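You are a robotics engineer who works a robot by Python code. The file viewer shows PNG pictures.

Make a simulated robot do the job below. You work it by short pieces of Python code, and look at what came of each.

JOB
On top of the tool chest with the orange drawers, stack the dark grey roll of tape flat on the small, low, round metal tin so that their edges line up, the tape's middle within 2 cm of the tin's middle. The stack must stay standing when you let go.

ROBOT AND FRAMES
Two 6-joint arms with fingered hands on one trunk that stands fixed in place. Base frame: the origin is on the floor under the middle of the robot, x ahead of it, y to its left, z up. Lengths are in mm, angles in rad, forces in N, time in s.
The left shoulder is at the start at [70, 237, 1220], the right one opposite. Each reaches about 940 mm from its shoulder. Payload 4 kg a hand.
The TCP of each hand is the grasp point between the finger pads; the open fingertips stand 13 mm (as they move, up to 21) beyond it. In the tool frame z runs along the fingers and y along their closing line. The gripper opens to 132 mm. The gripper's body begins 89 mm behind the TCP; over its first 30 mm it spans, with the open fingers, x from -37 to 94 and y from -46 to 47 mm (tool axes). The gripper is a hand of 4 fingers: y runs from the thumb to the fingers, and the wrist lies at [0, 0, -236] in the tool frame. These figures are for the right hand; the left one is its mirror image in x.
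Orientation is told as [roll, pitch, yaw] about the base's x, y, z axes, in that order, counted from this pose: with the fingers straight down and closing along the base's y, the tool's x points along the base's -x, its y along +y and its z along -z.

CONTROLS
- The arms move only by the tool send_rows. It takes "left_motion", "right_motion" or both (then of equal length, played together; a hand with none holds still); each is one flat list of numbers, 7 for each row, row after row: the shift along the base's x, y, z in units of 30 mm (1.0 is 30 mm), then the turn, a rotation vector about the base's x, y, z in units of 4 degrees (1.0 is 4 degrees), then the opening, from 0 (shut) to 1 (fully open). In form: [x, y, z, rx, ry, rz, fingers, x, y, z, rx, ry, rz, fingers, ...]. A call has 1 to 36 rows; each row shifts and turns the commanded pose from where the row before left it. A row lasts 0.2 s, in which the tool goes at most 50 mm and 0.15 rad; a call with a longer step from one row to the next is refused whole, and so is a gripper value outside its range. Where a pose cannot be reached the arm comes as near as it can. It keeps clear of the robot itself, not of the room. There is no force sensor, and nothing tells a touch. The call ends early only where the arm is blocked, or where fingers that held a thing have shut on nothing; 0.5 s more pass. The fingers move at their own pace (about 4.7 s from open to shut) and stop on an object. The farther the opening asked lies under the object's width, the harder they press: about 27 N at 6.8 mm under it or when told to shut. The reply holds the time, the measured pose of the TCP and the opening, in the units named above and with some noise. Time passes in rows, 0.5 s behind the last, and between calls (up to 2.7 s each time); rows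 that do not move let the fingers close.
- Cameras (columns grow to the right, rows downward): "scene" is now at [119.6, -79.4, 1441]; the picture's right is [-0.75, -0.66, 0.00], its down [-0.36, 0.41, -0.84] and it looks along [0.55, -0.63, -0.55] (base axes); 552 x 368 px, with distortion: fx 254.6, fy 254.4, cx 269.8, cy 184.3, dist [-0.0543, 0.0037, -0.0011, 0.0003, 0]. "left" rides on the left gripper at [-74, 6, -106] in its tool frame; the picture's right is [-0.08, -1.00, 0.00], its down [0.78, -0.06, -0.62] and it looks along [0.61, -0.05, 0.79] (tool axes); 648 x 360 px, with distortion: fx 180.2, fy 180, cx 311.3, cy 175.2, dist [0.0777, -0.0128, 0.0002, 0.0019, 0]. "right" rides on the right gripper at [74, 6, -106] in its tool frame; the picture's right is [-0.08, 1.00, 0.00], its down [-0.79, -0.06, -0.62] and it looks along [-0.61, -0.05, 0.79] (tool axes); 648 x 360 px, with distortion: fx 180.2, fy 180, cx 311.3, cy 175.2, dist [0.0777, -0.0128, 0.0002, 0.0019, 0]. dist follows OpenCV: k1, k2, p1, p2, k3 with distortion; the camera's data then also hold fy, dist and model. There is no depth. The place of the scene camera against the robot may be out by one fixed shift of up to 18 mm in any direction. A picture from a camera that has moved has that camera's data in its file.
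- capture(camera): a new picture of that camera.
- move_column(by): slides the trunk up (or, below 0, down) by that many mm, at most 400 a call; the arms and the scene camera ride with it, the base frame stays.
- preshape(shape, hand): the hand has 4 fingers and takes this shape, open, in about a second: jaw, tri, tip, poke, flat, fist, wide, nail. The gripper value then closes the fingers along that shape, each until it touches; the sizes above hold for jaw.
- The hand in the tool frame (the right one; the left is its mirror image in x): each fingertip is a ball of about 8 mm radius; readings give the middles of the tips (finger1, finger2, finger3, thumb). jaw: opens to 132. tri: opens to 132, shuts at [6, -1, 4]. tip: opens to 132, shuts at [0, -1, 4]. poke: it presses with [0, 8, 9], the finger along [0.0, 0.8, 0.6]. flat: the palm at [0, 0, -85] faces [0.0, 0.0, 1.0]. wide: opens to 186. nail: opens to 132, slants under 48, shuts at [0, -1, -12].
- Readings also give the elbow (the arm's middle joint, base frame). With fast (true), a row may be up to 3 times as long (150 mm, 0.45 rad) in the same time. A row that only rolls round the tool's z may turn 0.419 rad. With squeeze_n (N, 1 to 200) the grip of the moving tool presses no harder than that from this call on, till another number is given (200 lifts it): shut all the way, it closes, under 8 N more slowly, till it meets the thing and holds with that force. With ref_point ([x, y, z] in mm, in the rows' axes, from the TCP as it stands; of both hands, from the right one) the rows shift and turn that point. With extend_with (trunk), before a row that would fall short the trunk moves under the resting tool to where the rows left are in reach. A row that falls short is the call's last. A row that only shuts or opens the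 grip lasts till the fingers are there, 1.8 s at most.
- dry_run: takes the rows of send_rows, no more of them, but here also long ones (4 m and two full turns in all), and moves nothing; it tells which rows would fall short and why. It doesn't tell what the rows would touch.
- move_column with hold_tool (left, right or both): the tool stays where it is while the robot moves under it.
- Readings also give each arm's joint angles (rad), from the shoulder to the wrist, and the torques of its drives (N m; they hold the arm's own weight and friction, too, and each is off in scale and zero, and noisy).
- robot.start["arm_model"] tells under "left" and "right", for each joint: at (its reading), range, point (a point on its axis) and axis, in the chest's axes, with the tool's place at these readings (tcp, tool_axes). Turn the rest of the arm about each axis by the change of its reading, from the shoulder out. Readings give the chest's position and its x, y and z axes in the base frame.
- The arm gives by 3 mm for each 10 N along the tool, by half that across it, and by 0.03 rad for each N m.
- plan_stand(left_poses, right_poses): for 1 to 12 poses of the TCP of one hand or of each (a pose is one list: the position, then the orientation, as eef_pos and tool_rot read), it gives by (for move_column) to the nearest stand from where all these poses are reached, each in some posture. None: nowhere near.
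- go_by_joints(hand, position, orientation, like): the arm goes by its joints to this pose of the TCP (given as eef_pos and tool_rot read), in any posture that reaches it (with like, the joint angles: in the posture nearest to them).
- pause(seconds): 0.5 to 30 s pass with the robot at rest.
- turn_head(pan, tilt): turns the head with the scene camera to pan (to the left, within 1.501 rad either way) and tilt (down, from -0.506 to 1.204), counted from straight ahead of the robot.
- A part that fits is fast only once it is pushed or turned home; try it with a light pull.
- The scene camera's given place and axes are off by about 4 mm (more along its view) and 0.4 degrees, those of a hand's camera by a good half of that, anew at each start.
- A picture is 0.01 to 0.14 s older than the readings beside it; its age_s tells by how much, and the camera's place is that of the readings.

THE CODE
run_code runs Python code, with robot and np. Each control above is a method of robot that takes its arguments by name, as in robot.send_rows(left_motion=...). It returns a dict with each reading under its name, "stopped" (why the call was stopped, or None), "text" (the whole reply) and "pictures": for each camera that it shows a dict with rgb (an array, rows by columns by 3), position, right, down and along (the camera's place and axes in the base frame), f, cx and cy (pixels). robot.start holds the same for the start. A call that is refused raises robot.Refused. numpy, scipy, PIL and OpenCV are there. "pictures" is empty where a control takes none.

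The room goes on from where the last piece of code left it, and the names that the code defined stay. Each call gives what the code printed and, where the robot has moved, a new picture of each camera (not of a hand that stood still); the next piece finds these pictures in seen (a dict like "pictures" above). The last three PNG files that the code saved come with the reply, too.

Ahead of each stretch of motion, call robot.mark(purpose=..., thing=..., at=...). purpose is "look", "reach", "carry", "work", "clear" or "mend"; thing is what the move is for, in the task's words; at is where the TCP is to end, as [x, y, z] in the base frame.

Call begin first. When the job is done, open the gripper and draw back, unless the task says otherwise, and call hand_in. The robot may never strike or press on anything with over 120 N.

Request:
begin()

```text
The code runs in /workdir/runs/start0.
time_s: 0.0
left_eef_pos: [666.8, -1.9, 1260.6]
left_tool_rot: [0.003, 0.004, 0.0]
left_opening: 131.7
left_shape: jaw
left_fingertips: [[-22.7, 74.4, 5.5], [-0.7, 73.7, 5.2], [23.7, 73.9, 4.6], [0.6, -76.3, 4.1]]
left_joint angles: [1.984, -0.347, 0.0, 0.04, 0.152, -2.002, 1.955]
left_joint torques: [25.07, 3.13, -3.11, 7.78, 0.22, 0.47, 0.0]
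left_elbow: [364.8, 114.7, 1384.3]
right_eef_pos: [399.9, -524.9, 1179.9]
right_tool_rot: [-0.001, 0.0, 0.0]
right_opening: 132.0
right_shape: jaw
right_fingertips: [[22.7, 73.5, 4.4], [-0.3, 73.5, 5.5], [-23.0, 74.8, 5.8], [0.4, -74.6, 4.2]]
right_joint angles: [0.262, 1.922, 0.0, 1.815, -1.169, 1.744, 1.803]
right_joint torques: [8.77, 14.85, 1.53, -2.71, 0.0, 0.07, -0.27]
right_elbow: [69.1, -575.1, 1345.9]
trunk travel left (down, up): [-703.0, 237.0]
chest position: [0.2, 0.2, 1219.7]
chest axes: [[1.0, 0.0001, -0.0003], [-0.0001, 1.0, 0.0001], [0.0003, -0.0001, 1.0]]
head pan, tilt: [-0.853, 0.579]
at 0 s; pictures: scene, right, left
```

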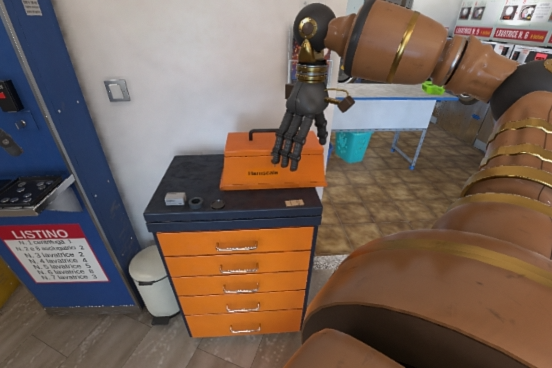

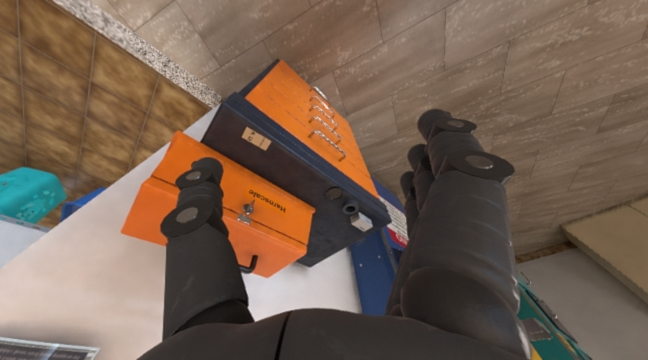

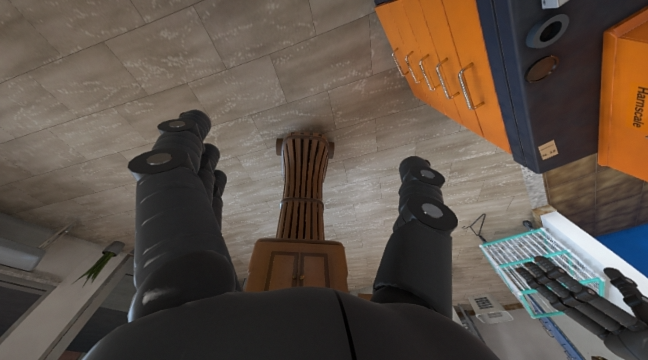

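```python
from PIL import Image
import cv2
S=robot.start
print(S.keys())
for k,p in S['pictures'].items():
    print(k,{a:b for a,b in p.items() if a!='rgb'})
print(S['arm_model'])
def crop(p,box,s,name):
    im=Image.fromarray(p['rgb']).crop(box); im=im.resize((im.width*s,im.height*s),Image.BICUBIC); im.save(name)
P=S['pictures']
crop(P['scene'],(140,160,260,230),8,'a.png')
crop(P['right'],(300,160,400,250),8,'b.png')
crop(P['left'],(490,0,610,100),8,'c.png')
```

```text
dict_keys(['stopped', 'text', 'time_s', 'left_eef_pos', 'left_tool_rot', 'left_opening', 'left_shape', 'left_fingertips', 'left_joint angles', 'left_joint torques', 'left_elbow', 'right_eef_pos', 'right_tool_rot', 'right_opening', 'right_shape', 'right_fingertips', 'right_joint angles', 'right_joint torques', 'right_elbow', 'trunk travel left (down, up)', 'chest position', 'chest axes', 'head pan, tilt', 'pictures', 'arm_model'])
scene {'position': array([ 119.6,  -79.4, 1441. ]), 'right': array([-7.534e-01, -6.576e-01,  2.000e-04]), 'down': array([-0.3604,  0.4128, -0.8365]), 'along': array([ 0.55  , -0.6303, -0.548 ]), 'f': 254.6, 'cx': 269.8, 'cy': 184.3, 'fy': 254.4, 'dist': array([-0.0543,  0.0037, -0.0011,  0.0003,  0.    ]), 'model': 'radial', 'age_s': 0.045}
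right {'position': array([ 328.2, -518.1, 1286.5]), 'right': array([ 7.600e-02,  9.971e-01, -9.000e-04]), 'down': array([ 0.786 , -0.0594,  0.6154]), 'along': array([ 0.6136, -0.0475, -0.7882]), 'f': 180.2, 'cx': 311.3, 'cy': 175.2, 'fy': 180.0, 'dist': array([ 0.0777, -0.0128,  0.0002,  0.0019,  0.    ]), 'model': 'radial', 'age_s': 0.042}
left {'position': array([ 741.3,    3.7, 1368.2]), 'right': array([ 0.0771, -0.9971, -0.0018]), 'down': array([-0.7839, -0.0617,  0.6177]), 'along': array([-0.6159, -0.0462, -0.7864]), 'f': 180.2, 'cx': 311.3, 'cy': 175.2, 'fy': 180.0, 'dist': array([ 0.0777, -0.0128,  0.0002,  0.0019,  0.    ]), 'model': 'radial', 'age_s': 0.05}
{'left': {'at': [1.98514, -0.34732, 0.0, 0.03997, 0.15115, -2.00172, 1.95407], 'range': [[-1.15192, 2.96706], [-0.40143, 2.56563], [0.0, 0.0], [0.03491, 2.51327], [-2.86234, 2.86234], [-2.00713, 2.00713], [-3.00197, 3.00197]], 'point': [[69.6, 163.9, 0.3], [69.6, 236.9, 0.2], [162.1, 200.3, 41.0], [365.5, 114.9, 164.7], [471.4, 77.3, 181.9], [667.4, -1.6, 278.4], [667.2, -1.6, 223.4]], 'axis': [[0.0, -1.0, 0.0001], [-0.4029, 0.0001, 0.9152], [0.0, 0.0, 0.0], [-0.3115, -0.9403, -0.137], [-0.8438, 0.34, -0.4152], [-0.3737, -0.9275, 0.0], [0.0026, -0.001, 1.0]], 'slides': [False, False, False, False, False, False, False], 'tcp': [666.8, -1.4, 42.0], 'tool_axes': [[-1.0, -0.0003, 0.0026], [-0.0003, 1.0, 0.001], [-0.0026, 0.001, -1.0]]}, 'right': {'at': [0.26232, 1.92143, 0.0, 1.81514, -1.17007, 1.74341, 1.8031], 'range': [[-1.15192, 2.96706], [-0.40143, 2.56563], [0.0, 0.0], [0.03491, 2.51327], [-2.86234, 2.86234], [-2.00713, 2.00713], [-3.00197, 3.00197]], 'point': [[69.6, -163.6, 0.3], [69.6, -236.6, 0.3], [60.0, -337.5, 36.0], [67.8, -573.1, 127.4], [177.2, -576.8, 158.2], [399.9, -524.0, 198.0], [399.9, -524.0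, 143.0]], 'axis': [[0.0, -1.0, 0.0001], [-0.9657, 0.0, -0.2596], [0.0, 0.0, 0.0], [-0.2438, 0.3436, 0.9069], [0.9586, 0.2273, 0.1716], [-0.2306, 0.973, -0.0005], [0.0, -0.0005, -1.0]], 'slides': [False, False, False, False, False, False, False], 'tcp': [399.9, -524.1, -38.3], 'tool_axes': [[-1.0, -0.0003, 0.0], [-0.0003, 1.0, -0.0005], [0.0, -0.0005, -1.0]]}}
at 0 s; pictures: a.png, b.png, c.png
```

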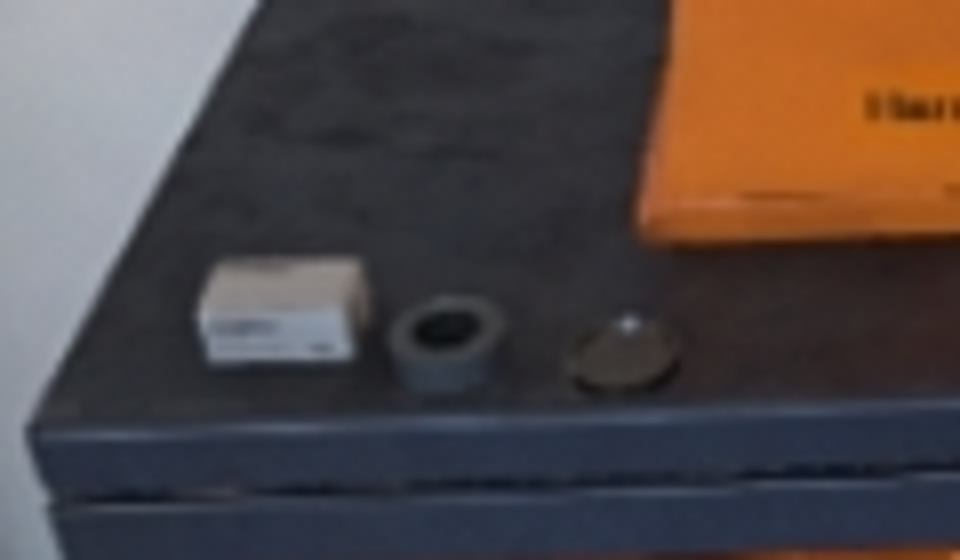

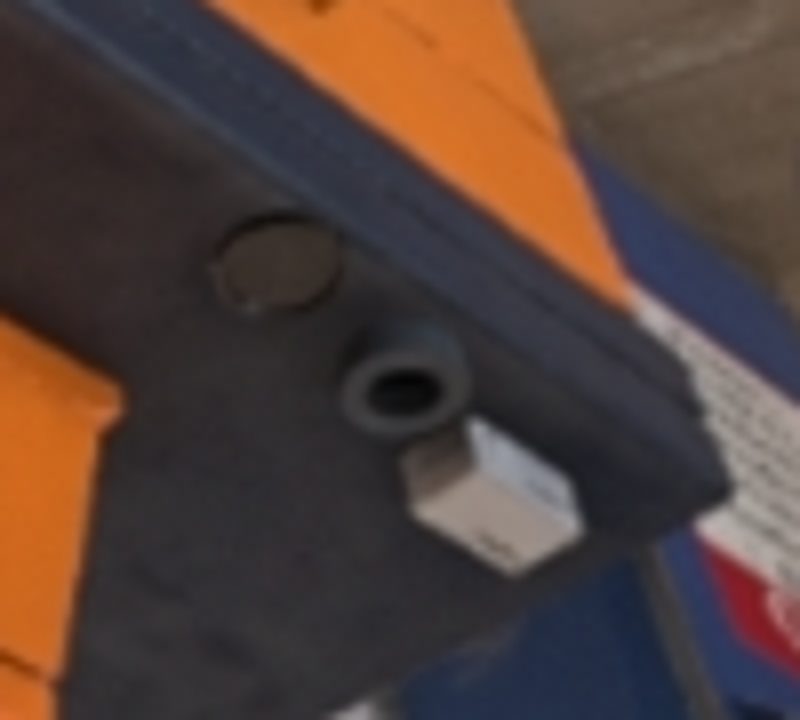

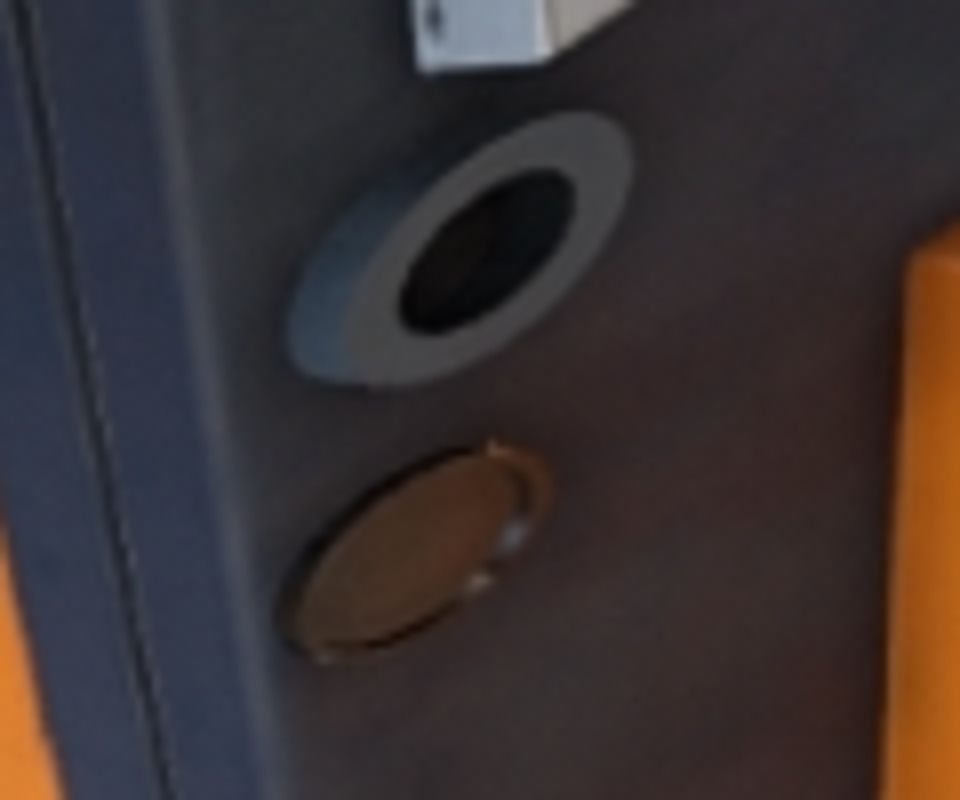

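```python
def Kd(p): return np.array([[p['f'],0,p['cx']],[0,p.get('fy',p['f']),p['cy']],[0,0,1.]]),np.array(p['dist'],float)
def Rm(p): return np.array([p['right'],p['down'],p['along']],float)
def ray(p,uv):
    K,d=Kd(p)
    n=cv2.undistortPointsIter(np.array([[uv]],float),K,d,None,None,(3,100,1e-9))[0,0]
    v=Rm(p).T@np.array([n[0],n[1],1]); return np.array(p['position'],float),v/np.linalg.norm(v)
def proj(p,X):
    K,d=Kd(p); X=np.atleast_2d(X).astype(float)
    c=(X-p['position'])@Rm(p).T
    return cv2.projectPoints(c,np.zeros(3),np.zeros(3),K,d)[0][:,0]
def tri(obs):
    A=np.zeros((3,3));b=np.zeros(3);rs=[ray(p,uv) for p,uv in obs]
    for o,v in rs:
        M=np.eye(3)-np.outer(v,v);A+=M;b+=M@o
    X=np.linalg.solve(A,b)
    return X.round(1),[round(np.linalg.norm(np.cross(X-o,v)),1) for o,v in rs]
def onz(p,uv,z):
    o,v=ray(p,uv);return (o+v*(z-o[2])/v[2]).round(1)
def cp(box,s,u,v): return (box[0]+(u+.5)/s-.5, box[1]+(v+.5)/s-.5)
a=lambda u,v:(P['scene'],cp((140,160),8,u,v))
b=lambda u,v:(P['right'],cp((300,160),8,u,v))
c=lambda u,v:(P['left'],cp((490,0),8,u,v))
print('tape top',tri([a(447,328),b(405,390),c(488,250)]),tri([b(405,390),c(488,250)]))
print('tin top',tri([a(625,352),b(279,265),c(415,550)]),tri([b(279,265),c(415,550)]))
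print('box top front right',tri([a(350,308),b(472,470),c(550,62)]))
print('box bottom front right',tri([a(355,358),b(470,420),c(420,73)]))
print('toolbox corner',tri([a(643,228),b(120,400),c(915,258)]))
print('chest corner',tri([a(30,432),b(680,535)]))
```

```text
tape top (array([ 757.9, -432. ,  918.7]), [np.float64(6.7), np.float64(5.9), np.float64(1.2)]) (array([ 756.6, -433.3,  913.8]), [np.float64(1.6), np.float64(1.6)])
tin top (array([ 699.5, -478.6,  908.1]), [np.float64(6.9), np.float64(5.8), np.float64(1.9)]) (array([ 698.2, -479.7,  902.8]), [np.float64(1.5), np.float64(1.5)])
box top front right (array([ 788.2, -406.5,  930.5]), [np.float64(5.4), np.float64(4.0), np.float64(2.0)])
box bottom front right (array([ 787.5, -402.7,  906.7]), [np.float64(5.0), np.float64(3.8), np.float64(1.8)])
toolbox corner (array([ 762.4, -540.1,  911. ]), [np.float64(7.8), np.float64(4.4), np.float64(4.5)])
chest corner (array([ 896.8, -298.2,  877.9]), [np.float64(2.0), np.float64(2.0)])
at 0 s; pictures: none, as the robot has not moved
```

```python
def topview(p,z,cen,half,s,name=None):
    n=int(2*half*s)
    u,v=np.meshgrid(np.arange(n),np.arange(n))
    X=np.stack([cen[0]+half-v/s,cen[1]+half-u/s,np.full(u.shape,z)],-1).reshape(-1,3)
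    uv=proj(p,X).reshape(n,n,2).astype(np.float32)
    im=cv2.remap(p['rgb'],uv[...,0],uv[...,1],cv2.INTER_CUBIC)
    im=(255*(im/255.)**0.7).astype(np.uint8)
    for g in range(-2000,2000,20):
        vv=int((cen[0]+half-g)*s); uu=int((cen[1]+half-g)*s)
        if 0<=vv<n: im[vv,::6]=(255,255,0); cv2.putText(im,str(g),(0,vv),0,.35,(255,255,255))
        if 0<=uu<n: im[::6,uu]=(255,255,0); cv2.putText(im,str(g),(uu,10),0,.35,(255,255,255))
    if name: Image.fromarray(im).save(name)
    return im
topview(P['left'],914,(740,-450),120,3.5,'a.png');topview(P['right'],914,(740,-450),120,3.5,'b.png');topview(P['scene'],924,(740,-450),120,3.5,'c.png');
```

```text
at 0 s; pictures: a.png, b.png, c.png
```

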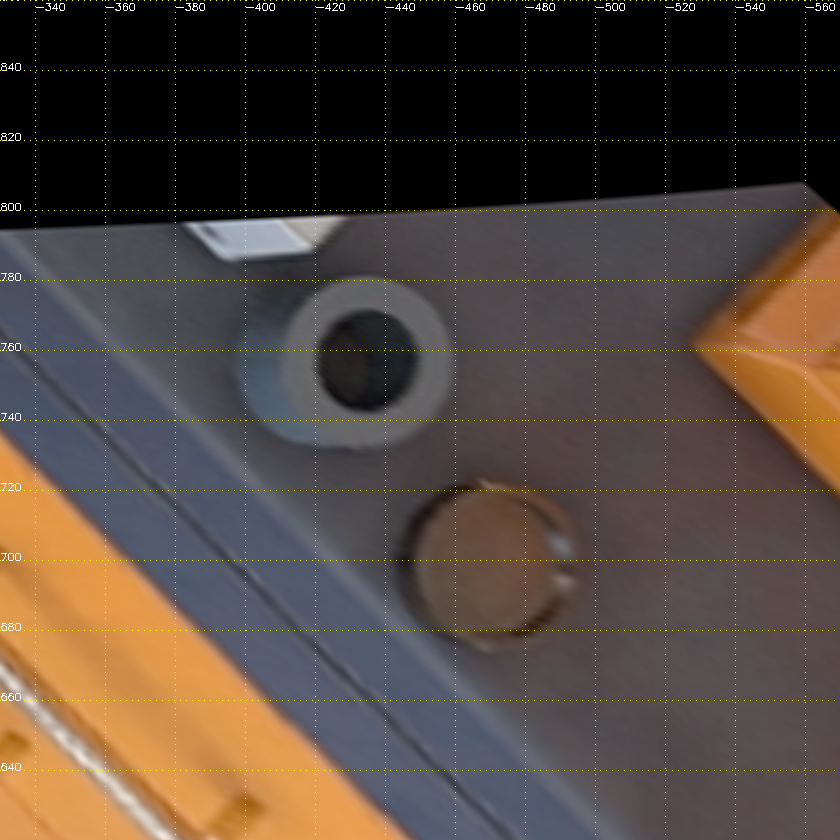

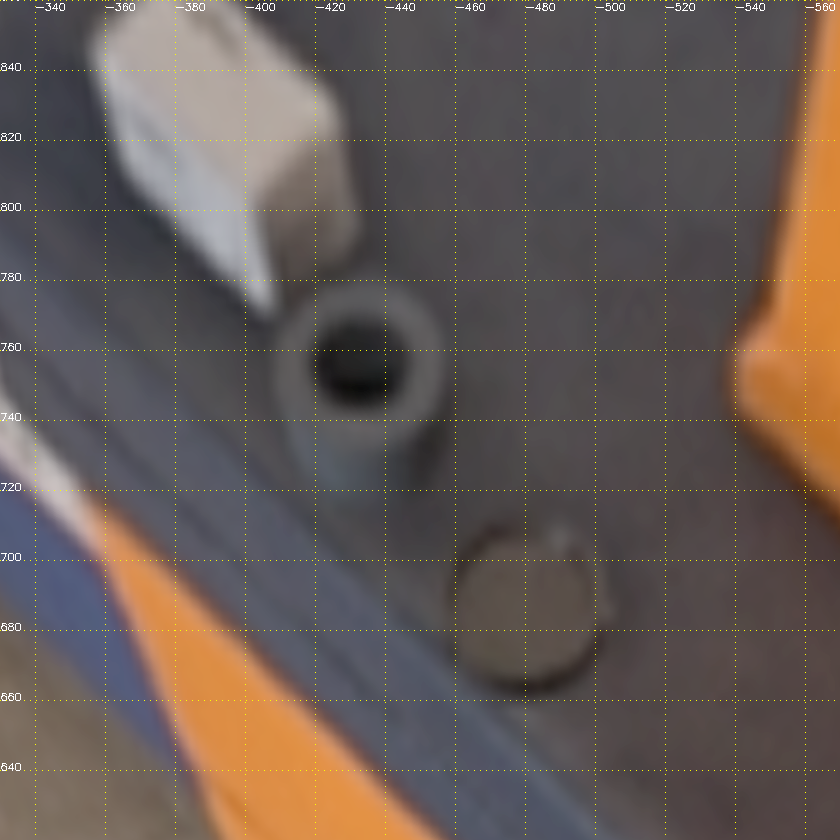

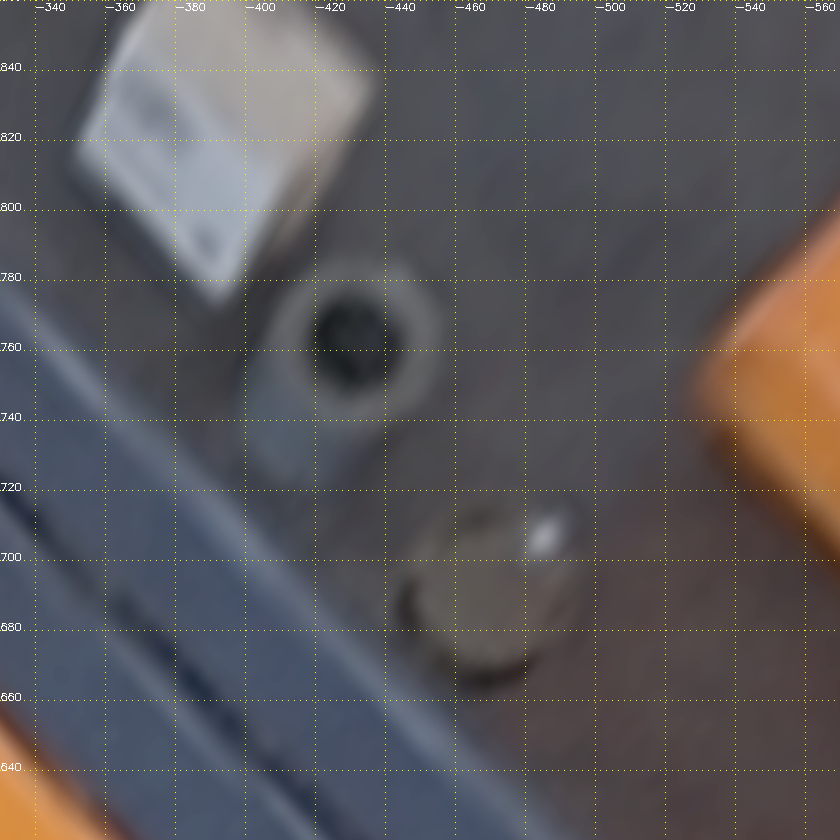

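```python
from scipy.spatial.transform import Rotation as Rot
def RR(rpy): return Rot.from_euler('xyz',rpy)
def line(p0,r0,p1,r1,n,g0,g1=None):
    g1=g0 if g1 is None else g1
    t=np.linspace(0,1,n+1); s=(1-np.cos(np.pi*t))/2
    dp=np.array(p1,float)-np.array(p0,float); dr=(RR(r1)*RR(r0).inv()).as_rotvec()
    rows=[]
    for i in range(n):
        d=s[i+1]-s[i]
        rows+=list(dp*d/30)+list(np.degrees(dr*d)/4)+[g0+(g1-g0)*t[i+1]]
    return [float(x) for x in rows]
ori=[0,np.radians(-15),np.radians(10)]
zt=RR(ori).apply([0,0,-1]);print(zt)
G=np.array([757,-433,913.])
pre=G-zt*75
rows=line(S['right_eef_pos'],S['right_tool_rot'],pre,ori,15,1,0.58)+line(pre,ori,G,ori,6,.58)
print(pre,robot.dry_run(right_motion=rows)['text'])
crop(P['scene'],(130,110,340,240),5,'a.png')
crop(P['right'],(110,110,400,290),4,'b.png')
```

```text
[ 0.254887    0.04494346 -0.96592583]
[ 737.88347483 -436.37075916  985.44443697] right hand would fall short: row 10, 11, 12, 13, 14, 17, 18, 19 (row 10: joint 2 at its end (1 is at the shoulder); short by 39.0 mm and 0.035 rad; another posture of the arm reaches the last pose; with extend_with the robot looks for a place from which the rows are in reach)
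right fingertips at the last pose, as now bent (base frame): [[724.0, -363.0, 904.0], [746.0, -359.0, 910.0], [768.0, -355.0, 915.0], [772.0, -506.0, 910.0]]
at 0 s; pictures: scene, a.png, b.png
```

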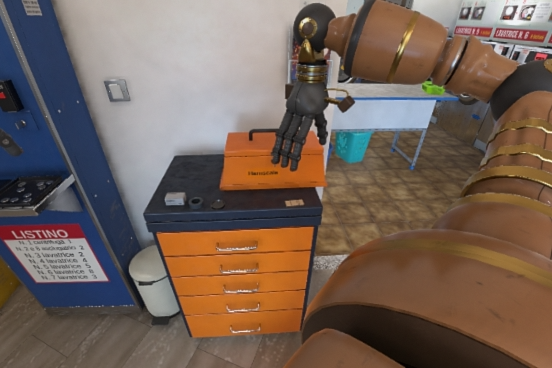

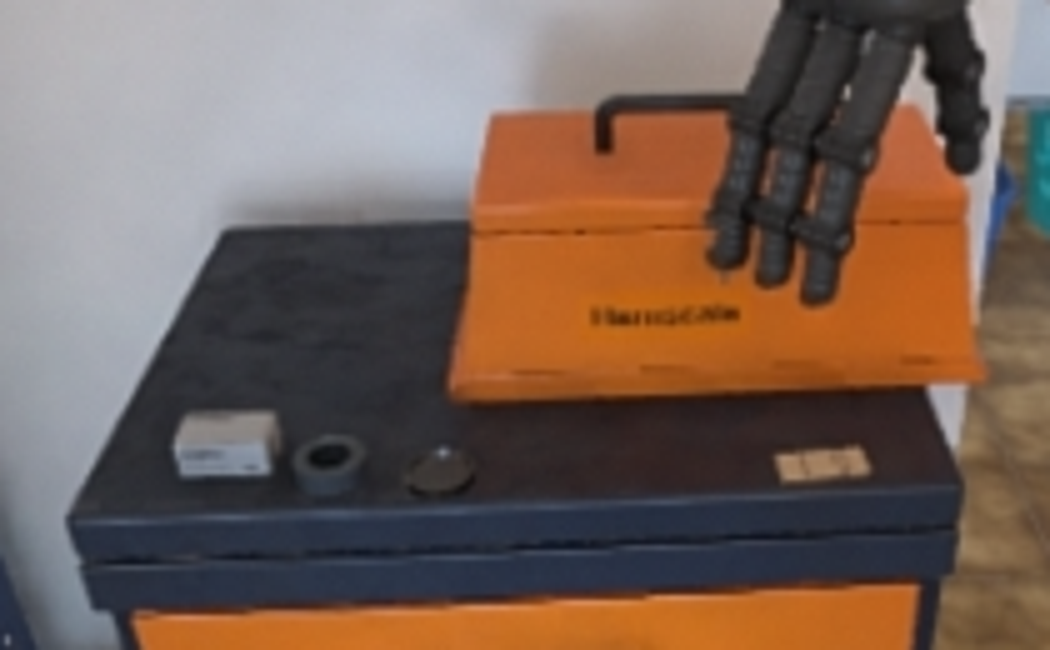

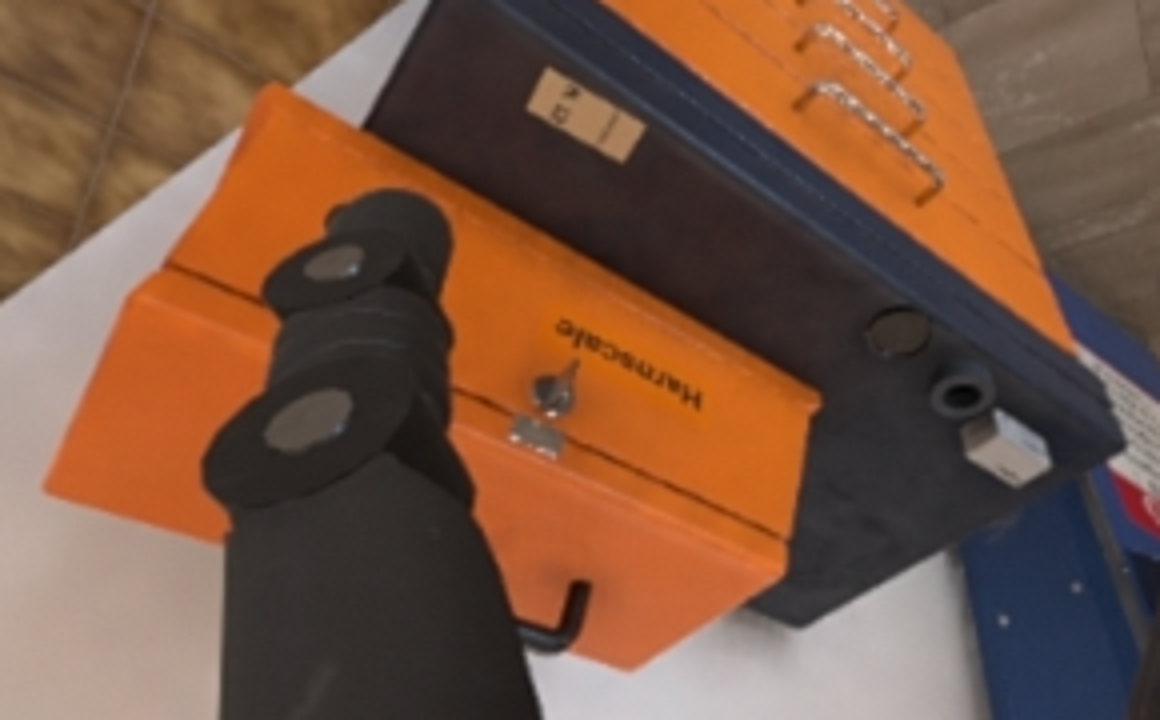

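```python
from scipy.optimize import least_squares
M=S['arm_model']['right']
at=np.array(M['at']);rng=np.array(M['range']);pts=np.array(M['point']);ax=np.array(M['axis'])
T0=np.diag([-1,1,-1.]);idx=[0,1,3,4,5,6]
def fk(q,cz=1220,full=False):
    R=np.eye(3);t=np.zeros(3);J=[]
    for i in range(7):
        J.append(R@pts[i]+t+[0,0,cz])
        if i==2: continue
        Ri=Rot.from_rotvec(ax[i]*(q[i]-at[i])).as_matrix()
        t=t+R@(pts[i]-Ri@pts[i]);R=R@Ri
    p=R@M['tcp']+t+[0,0,cz]
    return (p,R,J) if full else (p,R)
def ik(p,rpy,q0,cz=1220):
    Rt=RR(rpy)
    def f(x):
        q=np.zeros(7);q[idx]=x;pp,R=fk(q,cz)
        return np.r_[pp-p,300*(Rot.from_matrix(R)*Rt.inv()).as_rotvec()]
    r=least_squares(f,np.clip(np.array(q0)[idx],rng[idx,0]+1e-4,rng[idx,1]-1e-4),bounds=(rng[idx,0],rng[idx,1]),max_nfev=60)
    q=np.zeros(7);q[idx]=r.x;return q,np.linalg.norm(r.fun)
def allik(p,rpy,cz=1220,n=25):
    out=[];g=np.random.default_rng(0)
    for k in range(n):
        q,e=ik(p,rpy,g.uniform(rng[:,0],rng[:,1]+1e-9),cz)
        if e<.5 and not any(np.abs(q-o).max()<.03 for o in out): out.append(q)
    return out
np.set_printoptions(precision=3,suppress=True,linewidth=150)
for nm,p,o in [('start',S['right_eef_pos'],[0,0,0]),('pre',pre,ori),('G',G,ori),('place',[698,-480,920],ori)]:
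    print(nm)
    for q in allik(np.array(p),o): print(q,fk(q,full=True)[2][3].round())
q=at
for s in np.linspace(0,1,11):
    q,e=ik(np.array(S['right_eef_pos'])*(1-s)+pre*s,np.array(ori)*s,q);print(round(s,1),q,round(e,1),fk(q,full=True)[2][3].round())
```

```text
start
[ 0.266  1.911  0.     1.816 -1.179  1.749  1.805] [  68. -574. 1344.]
[ 0.266  1.91   0.     1.816  1.962 -1.749 -1.336] [  68. -574. 1344.]
pre
[ 1.038  0.379  0.     1.006  0.32  -1.823 -1.934] [ 372. -369. 1078.]
[ 1.038  0.379  0.     1.007 -2.822  1.823  1.207] [ 372. -369. 1078.]
G
[ 1.015  0.345  0.     0.836  0.293 -1.632 -1.967] [ 372. -358. 1069.]
[ 1.014  0.346  0.     0.836 -2.849  1.632  1.175] [ 372. -358. 1069.]
place
[ 0.841  0.494  0.     1.119  0.458 -1.756 -1.944] [ 326. -406. 1033.]
[ 0.841  0.494  0.     1.119 -2.684  1.756  1.198] [ 326. -407. 1033.]
0.0 [ 0.266  1.911  0.     1.816 -1.179  1.749  1.805] 0.0 [  68. -574. 1344.]
0.1 [ 0.084  2.05   0.     1.789 -1.09   1.528  1.746] 0.0 [  87. -554. 1388.]
0.2 [-0.074  2.169  0.     1.751 -0.998  1.345  1.688] 0.0 [ 116. -533. 1419.]
0.3 [-0.217  2.274  0.     1.703 -0.9    1.191  1.625] 0.0 [ 150. -510. 1440.]
0.4 [-0.35   2.368  0.     1.645 -0.793  1.064  1.556] 0.0 [ 187. -487. 1451.]
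0.5 [-0.474  2.453  0.     1.575 -0.678  0.964  1.48 ] 0.0 [ 224. -464. 1452.]
0.6 [-0.592  2.529  0.     1.494 -0.555  0.887  1.397] 0.0 [ 259. -443. 1446.]
0.7 [-0.684  2.566  0.     1.427 -0.452  0.818  1.312] 9.2 [ 284. -432. 1434.]
0.8 [-0.751  2.566  0.     1.384 -0.359  0.74   1.213] 29.0 [ 298. -432. 1419.]
0.9 [-0.818  2.566  0.     1.339 -0.246  0.671  1.095] 49.8 [ 310. -432. 1403.]
1.0 [-0.884  2.566  0.     1.293 -0.108  0.612  0.954] 71.6 [ 322. -432. 1387.]
at 0 s; pictures: none, as the robot has not moved
```

```python
ql=np.array([1.038,0.379,0,1.007,-2.822,1.823,1.207])
for yaw in (-10,0,10,20):
  for pit in (10,12,15):
    o=[0,np.radians(-pit),np.radians(yaw)]
    z_=RR(o).apply([0,0,-1])
    print(yaw,pit,*[ (ik(p,o,ql)[0][[3,4,5]],round(ik(p,o,ql)[1],1)) for p in (G-z_*75,G,G+[0,0,35])])
a2=lambda u,v:(P['scene'],cp((130,110),5,u,v))
b2=lambda u,v:(P['right'],cp((110,110),4,u,v))
print('toolbox top corners',tri([a2(472,215),b2(785,568)]),tri([a2(965,205),b2(135,295)]),tri([a2(490,115),b2(630,670)]),tri([a2(985,370),b2(275,88)]))
for s in np.linspace(0,1,11):
    p,R,J=fk(at*(1-s)+ql*s,full=True);print(round(s,1),p.round(),(R@[0,0,-1]).round(2),J[5].round(),J[3].round())
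```

```text
-10 10 (array([ 0.975, -2.862,  1.857]), np.float64(24.8)) (array([ 0.845, -2.862,  1.68 ]), np.float64(26.8)) (array([ 0.88 , -2.862,  1.747]), np.float64(27.9))
-10 12 (array([ 1.027, -2.862,  1.85 ]), np.float64(20.4)) (array([ 0.887, -2.862,  1.667]), np.float64(23.3)) (array([ 0.92 , -2.862,  1.734]), np.float64(24.4))
-10 15 (array([ 1.106, -2.862,  1.837]), np.float64(14.3)) (array([ 0.95 , -2.862,  1.646]), np.float64(18.6)) (array([ 0.981, -2.862,  1.713]), np.float64(19.5))
0 10 (array([ 0.933, -2.862,  1.848]), np.float64(17.2)) (array([ 0.803, -2.862,  1.671]), np.float64(19.6)) (array([ 0.839, -2.862,  1.739]), np.float64(20.8))
0 12 (array([ 0.98 , -2.862,  1.842]), np.float64(11.1)) (array([ 0.839, -2.862,  1.659]), np.float64(14.5)) (array([ 0.873, -2.862,  1.726]), np.float64(15.6))
0 15 (array([ 1.053, -2.862,  1.83 ]), np.float64(2.4)) (array([ 0.897, -2.862,  1.638]), np.float64(7.3)) (array([ 0.929, -2.862,  1.706]), np.float64(8.3))
10 10 (array([ 0.878, -2.862,  1.839]), np.float64(10.8)) (array([ 0.749, -2.862,  1.662]), np.float64(13.3)) (array([ 0.787, -2.862,  1.731]), np.float64(14.5))
10 12 (array([ 0.916, -2.862,  1.832]), np.float64(3.2)) (array([ 0.776, -2.862,  1.649]), np.float64(6.8)) (array([ 0.812, -2.862,  1.718]), np.float64(8.0))
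10 15 (array([ 1.007, -2.822,  1.823]), np.float64(0.0)) (array([ 0.836, -2.849,  1.632]), np.float64(0.0)) (array([ 0.865, -2.854,  1.699]), np.float64(0.0))
20 10 (array([ 0.811, -2.862,  1.828]), np.float64(5.9)) (array([ 0.682, -2.862,  1.651]), np.float64(8.3)) (array([ 0.724, -2.862,  1.722]), np.float64(9.6))
20 12 (array([ 0.85 , -2.847,  1.822]), np.float64(0.0)) (array([ 0.694, -2.862,  1.636]), np.float64(0.6)) (array([ 0.735, -2.862,  1.707]), np.float64(1.8))
20 15 (array([ 0.949, -2.78 ,  1.817]), np.float64(0.0)) (array([ 0.783, -2.809,  1.63 ]), np.float64(0.0)) (array([ 0.813, -2.815,  1.697]), np.float64(0.0))
toolbox top corners (array([ 746.1, -563.6, 1055.8]), [np.float64(4.3), np.float64(4.3)]) (array([ 503.8, -798.5, 1058.6]), [np.float64(1.7), np.float64(1.7)]) (array([ 869.1, -686. , 1056.9]), [np.float64(5.6), np.float64(5.6)]) (array([ 469.1, -793.9,  940.5]), [np.float64(1.4), np.float64(1.4)])
0.0 [ 400. -524. 1182.] [ 0.  0. -1.] [ 400. -524. 1418.] [  68. -573. 1347.]
0.1 [ 429. -562. 1172.] [ 0.12  0.01 -0.99] [ 400. -564. 1406.] [  76. -588. 1297.]
0.2 [ 458. -595. 1156.] [ 0.22  0.01 -0.97] [ 406. -598. 1386.] [  92. -595. 1247.]
0.3 [ 488. -619. 1134.] [ 0.29  0.02 -0.96] [ 418. -623. 1359.] [ 116. -593. 1200.]
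0.4 [ 520. -633. 1106.] [ 0.34  0.02 -0.94] [ 439. -638. 1328.] [ 147. -582. 1158.]
0.5 [ 555. -634. 1077.] [ 0.37  0.03 -0.93] [ 469. -642. 1296.] [ 183. -564. 1123.]
0.6 [ 592. -621. 1047.] [ 0.37  0.04 -0.93] [ 505. -631. 1266.] [ 223. -537. 1096.]
0.7 [ 631. -594. 1020.] [ 0.36  0.05 -0.93] [ 547. -607. 1241.] [ 263. -504. 1078.]
0.8 [ 670. -553. 1000.] [ 0.33  0.06 -0.94] [ 592. -567. 1222.] [ 303. -464. 1069.]
0.9 [ 707. -499.  988.] [ 0.29  0.06 -0.95] [ 637. -514. 1213.] [ 340. -419. 1069.]
1.0 [ 738. -436.  986.] [ 0.26  0.04 -0.97] [ 678. -447. 1214.] [ 372. -369. 1078.]
at 0 s; pictures: none, as the robot has not moved
```

```python
nrm=np.array([.698,-.716,0]);lat=np.array([.716,.698,0])
def boxd(X,o,n0,n1,l0,l1,z0,z1):
    d=X-np.array(o);c=np.stack([d@nrm,d@lat,X[:,2]],1)
    return np.linalg.norm(np.maximum(0,np.maximum(np.array([n0,l0,z0])-c,c-np.array([n1,l1,z1]))),axis=1).min()
H=np.array([[x,y,z] for x in(-40,40) for y in(-85,0,111) for z in(13,-60,-138)]+[[94,y,z] for y in(-46,47) for z in(-89,-130)])
def clear(q):
    p,R=fk(q);X=p+H@(R@T0).T
    return min(boxd(X,[762,-540,0],-10,190,-400,0,890,1062),boxd(X,[762,-540,0],80,110,-300,-100,890,1110))
ori=[0,np.radians(-18),np.radians(20)];zt=RR(ori).apply([0,0,-1])
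for tgt in ([700,-440,1060],[680,-430,1060],[660,-420,1060],[640,-430,1060],[620,-430,1060],[600,-440,1060],[660,-420,1040]):
    q,e=ik(np.array(tgt),ori,ql)
    print(tgt,q,round(e,1),round(min(clear(at*(1-s)+q*s) for s in np.linspace(0,1,41))))
for p in (G-zt*75,G,G+[0,0,30],[698,-480,945],[698,-480,918],np.array([698,-480,918])-zt*110):
    q,e=ik(np.array(p),ori,ql);print(q,round(e,1),round(clear(q)))
```

```text
[700, -440, 1060] [ 1.037  0.469  0.     1.22  -2.653  2.006  1.114] 0.0 0
[680, -430, 1060] [ 0.959  0.498  0.     1.339 -2.58   2.007  1.171] 12.8 4
[660, -420, 1060] [ 0.875  0.541  0.     1.469 -2.49   2.007  1.244] 22.5 27
[640, -430, 1060] [ 0.812  0.619  0.     1.553 -2.387  2.007  1.293] 23.4 43
[620, -430, 1060] [ 0.751  0.684  0.     1.644 -2.293  2.007  1.358] 23.7 62
[600, -440, 1060] [ 0.708  0.758  0.     1.699 -2.206  2.007  1.4  ] 18.8 74
[660, -420, 1040] [ 0.851  0.529  0.     1.469 -2.51   2.007  1.238] 13.2 29
[ 1.008  0.421  0.     1.034 -2.714  1.802  1.045] 0.0 16
[ 0.991  0.374  0.     0.861 -2.754  1.615  1.   ] 0.0 9
[ 1.025  0.379  0.     0.887 -2.758  1.673  1.01 ] 0.0 8
[ 0.855  0.532  0.     1.142 -2.584  1.772  1.041] 0.0 0
[ 0.818  0.526  0.     1.125 -2.583  1.72   1.031] 0.0 0
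[ 0.897  0.615  0.     1.285 -2.496  1.948  1.103] 0.0 0
at 0 s; pictures: none, as the robot has not moved
```

```python
print(tri([b(120,400),c(915,258)]))
for tgt in ([600,-440,1020],[600,-450,1030],[590,-450,1030],[610,-440,1010]):
    q,e=ik(np.array(tgt),ori,ql)
    print(tgt,q,round(e,1),round(min(clear(at*(1-s)+q*s) for s in np.linspace(0,1,41))))
tgt=np.array([600,-440,1015.]);q1,e=ik(tgt,ori,ql)
for s in np.linspace(0,1,11):
    p,R,J=fk(at*(1-s)+q1*s,full=True);print(round(s,1),p.round(),(R@[0,0,-1]).round(2),J[5].round(),J[3].round(),round(clear(at*(1-s)+q1*s)))
q=q1
for s in np.linspace(0,1,5):
    q,e=ik(tgt*(1-s)+(G-zt*65)*s,ori,q);print(q,round(e,1))
```

```text
(array([ 761.7, -540.9,  905.3]), [np.float64(0.7), np.float64(0.7)])
[600, -440, 1020] [ 0.671  0.708  0.     1.678 -2.283  2.007  1.366] 2.7 71
[600, -450, 1030] [ 0.689  0.733  0.     1.66  -2.261  2.007  1.356] 4.2 66
[590, -450, 1030] [ 0.665  0.761  0.     1.694 -2.225  2.007  1.383] 2.6 74
[610, -440, 1010] [ 0.686  0.671  0.     1.636 -2.336  2.004  1.332] 0.0 63
0.0 [ 400. -524. 1182.] [ 0.  0. -1.] [ 400. -524. 1418.] [  68. -573. 1347.] 197
0.1 [ 413. -538. 1162.] [ 0.04  0.01 -1.  ] [ 403. -539. 1398.] [  75. -586. 1307.] 170
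0.2 [ 428. -547. 1142.] [ 0.09  0.02 -1.  ] [ 408. -550. 1377.] [  86. -593. 1267.] 144
0.3 [ 446. -551. 1121.] [ 0.12  0.03 -0.99] [ 417. -557. 1355.] [ 101. -595. 1227.] 121
0.4 [ 465. -550. 1100.] [ 0.16  0.04 -0.99] [ 428. -559. 1333.] [ 118. -592. 1189.] 101
0.5 [ 486. -545. 1080.] [ 0.19  0.05 -0.98] [ 441. -556. 1312.] [ 139. -583. 1152.] 86
0.6 [ 508. -534. 1062.] [ 0.22  0.06 -0.97] [ 457. -547. 1292.] [ 161. -569. 1119.] 77
0.7 [ 531. -518. 1046.] [ 0.24  0.07 -0.97] [ 474. -534. 1274.] [ 186. -551. 1089.] 72
0.8 [ 555. -497. 1032.] [ 0.26  0.08 -0.96] [ 493. -516. 1259.] [ 211. -527. 1063.] 71
0.9 [ 578. -471. 1022.] [ 0.28  0.09 -0.96] [ 512. -493. 1247.] [ 238. -500. 1041.] 73
1.0 [ 600. -440. 1015.] [ 0.29  0.11 -0.95] [ 531. -465. 1239.] [ 263. -468. 1025.] 80
[ 0.666  0.702  0.     1.675 -2.293  2.007  1.362] 0.7
[ 0.743  0.606  0.     1.54  -2.428  1.991  1.265] 0.0
[ 0.82   0.531  0.     1.39  -2.54   1.945  1.18 ] 0.0
[ 0.904  0.468  0.     1.22  -2.636  1.874  1.106] 0.0
[ 1.003  0.416  0.     1.016 -2.719  1.779  1.04 ] 0.0
at 0 s; pictures: none, as the robot has not moved
```

```python
via=[600,-442,1015];ov=[0,float(np.radians(-22)),float(np.radians(20))]
q1,e=ik(np.array(via),ov,ql);cl=min(clear(at*(1-s)+q1*s) for s in np.linspace(0,1,41));print(q1,e,cl)
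assert e<.5 and cl>50
robot.mark(purpose="reach",thing="dark grey roll of tape",at=[757,-433,913])
r=robot.preshape(shape='tip',hand='right')
r=robot.go_by_joints(hand='right',position=via,orientation=ov,like=[float(x) for x in q1]);print(r['text'])
```

```text
[ 0.612  0.764  0.     1.715 -2.211  1.906  1.396] 3.79171031486952e-13 73.39787894824356
time_s: 4.7
left_eef_pos: [666.9, -1.9, 1260.6]
left_tool_rot: [0.003, 0.004, 0.0]
left_opening: 131.7
left_shape: jaw
left_fingertips: [[-22.7, 74.4, 5.5], [-0.7, 73.7, 5.2], [23.7, 73.9, 4.6], [0.6, -76.3, 4.1]]
left_joint angles: [1.983, -0.347, 0.0, 0.045, 0.15, -2.005, 1.955]
left_joint torques: [25.2, 3.74, -3.08, 7.76, 0.19, 0.5, -0.05]
left_elbow: [364.3, 112.5, 1384.8]
right_eef_pos: [600.9, -442.4, 1015.6]
right_tool_rot: [0.0, -0.382, 0.354]
right_opening: 132.0
right_shape: tip
right_fingertips: [[22.8, 103.7, -13.0], [-0.3, 73.5, 5.5], [-23.3, 103.8, -12.7], [0.5, -75.9, 4.1]]
right_joint angles: [0.614, 0.764, 0.0, 1.714, -2.21, 1.909, 1.395]
right_joint torques: [17.65, 9.33, 1.47, 5.4, 0.13, -0.25, -0.36]
right_elbow: [245.6, -484.0, 1027.7]
trunk travel left (down, up): [-703.0, 237.0]
chest position: [0.2, 0.1, 1219.5]
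chest axes: [[1.0, 0.0, -0.0003], [0.0, 1.0, 0.0002], [0.0003, -0.0002, 1.0]]
head pan, tilt: [-0.853, 0.579]
at 5 s; pictures: scene, right
```

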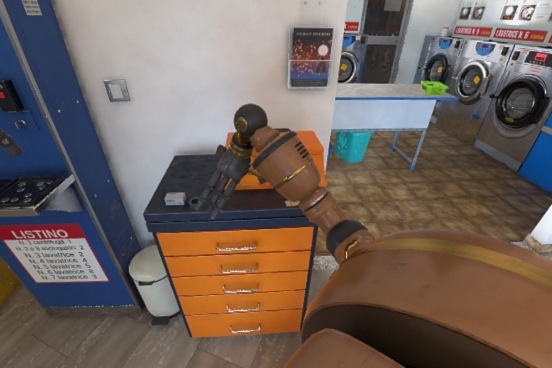

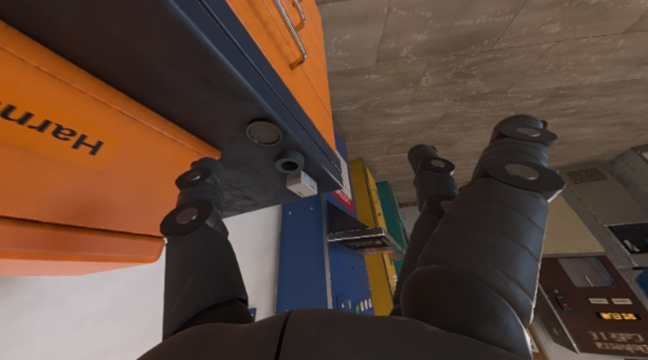

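```python
V1=seen['right']
def crop(p,box,s,name,gam=.7):
    im=Image.fromarray((255*(p['rgb']/255.)**gam).astype(np.uint8)).crop(box); im=im.resize((im.width*s,im.height*s),Image.BICUBIC); im.save(name)
crop(V1,(230,105,330,205),9,'a.png')
topview(V1,914,(740,-450),100,4,'b.png');topview(V1,903,(740,-450),100,4,'c.png');print(V1['position'])
```

```text
[ 498.5 -471.8 1084.5]
at 5 s; pictures: a.png, b.png, c.png
```

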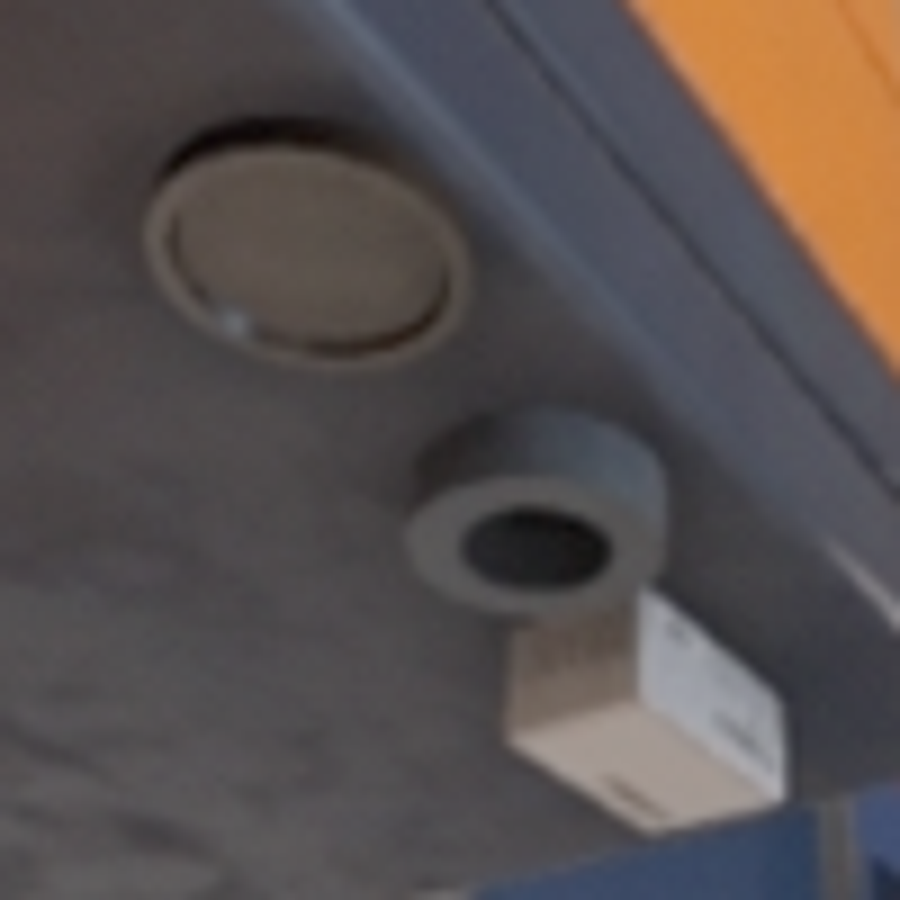

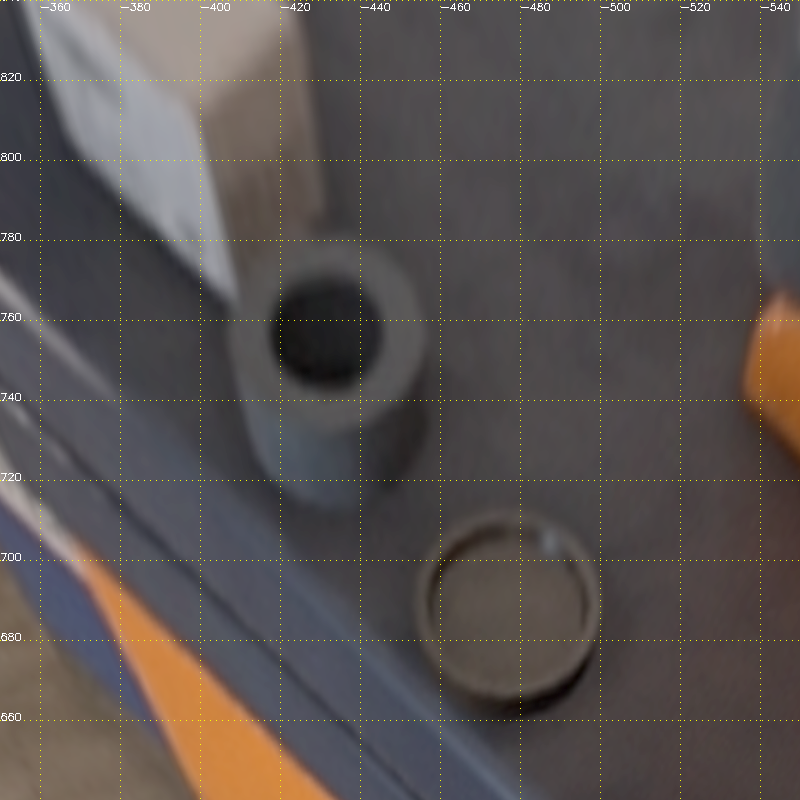

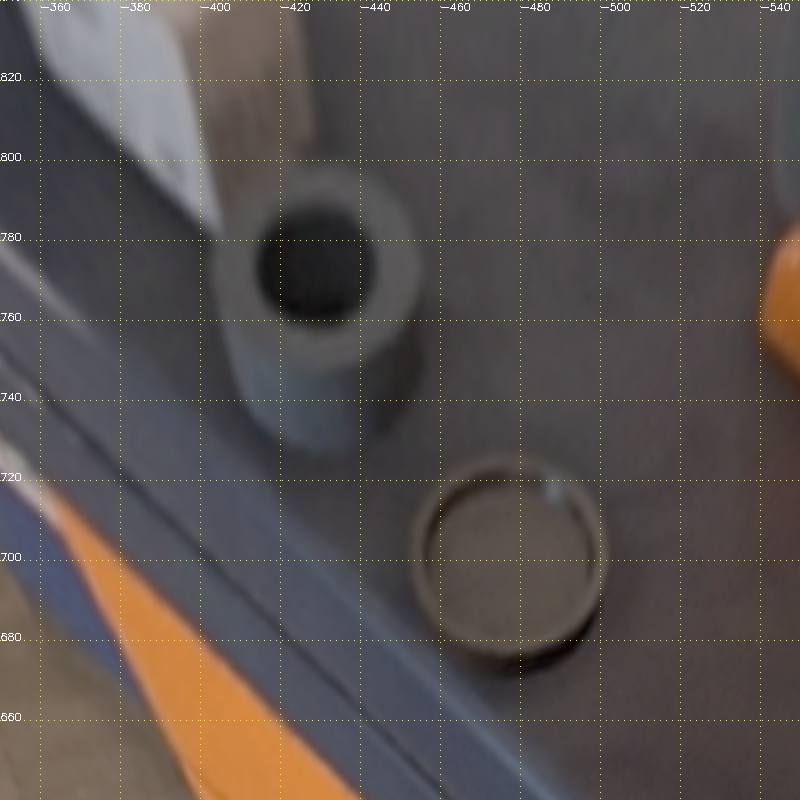

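```python
G=np.array([756,-432.5,913.]);pre=G-zt*55
rows=line(via,ov,pre,ori,10,.55)
d=robot.dry_run(right_motion=rows);print(d['text'])
assert 'would fall short' not in d['text']
r=robot.send_rows(right_motion=rows)
def show(r): print(r['stopped'],*[f"\n{k}: {r[k]}" for k in r if k.startswith('right_') or k=='chest position'])
show(r)
V2=robot.capture(camera='right')['pictures']['right'];print(V2['position'])
crop(V2,(180,20,380,200),5,'a.png')
topview(V2,914,(740,-450),80,5,'b.png');topview(V2,904,(740,-450),80,5,'c.png');
```

```text
every row is in reach
right fingertips at the last pose, as now bent (base frame): [[680.0, -350.0, 971.0], [716.0, -368.0, 961.0], [721.0, -335.0, 985.0], [767.0, -509.0, 962.0]]
None 
right_eef_pos: [739.2, -438.4, 965.5] 
right_tool_rot: [0.0, -0.313, 0.349] 
right_opening: 72.4 
right_shape: tip 
right_fingertips: [[22.8, 103.7, -13.0], [1.0, 43.8, 5.5], [-23.3, 103.8, -12.7], [-0.1, -45.6, 4.0]] 
right_joint angles: [0.993, 0.412, 0.0, 1.009, -2.719, 1.761, 1.037] 
right_joint torques: [24.11, 2.65, 1.24, 7.3, 0.05, -0.29, -0.27] 
right_elbow: [363.0, -379.1, 1067.5] 
chest position: [0.3, 0.2, 1219.5]
[ 642.4 -468.4 1041.9]
at 8 s; pictures: scene, right, a.png, b.png, c.png
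```

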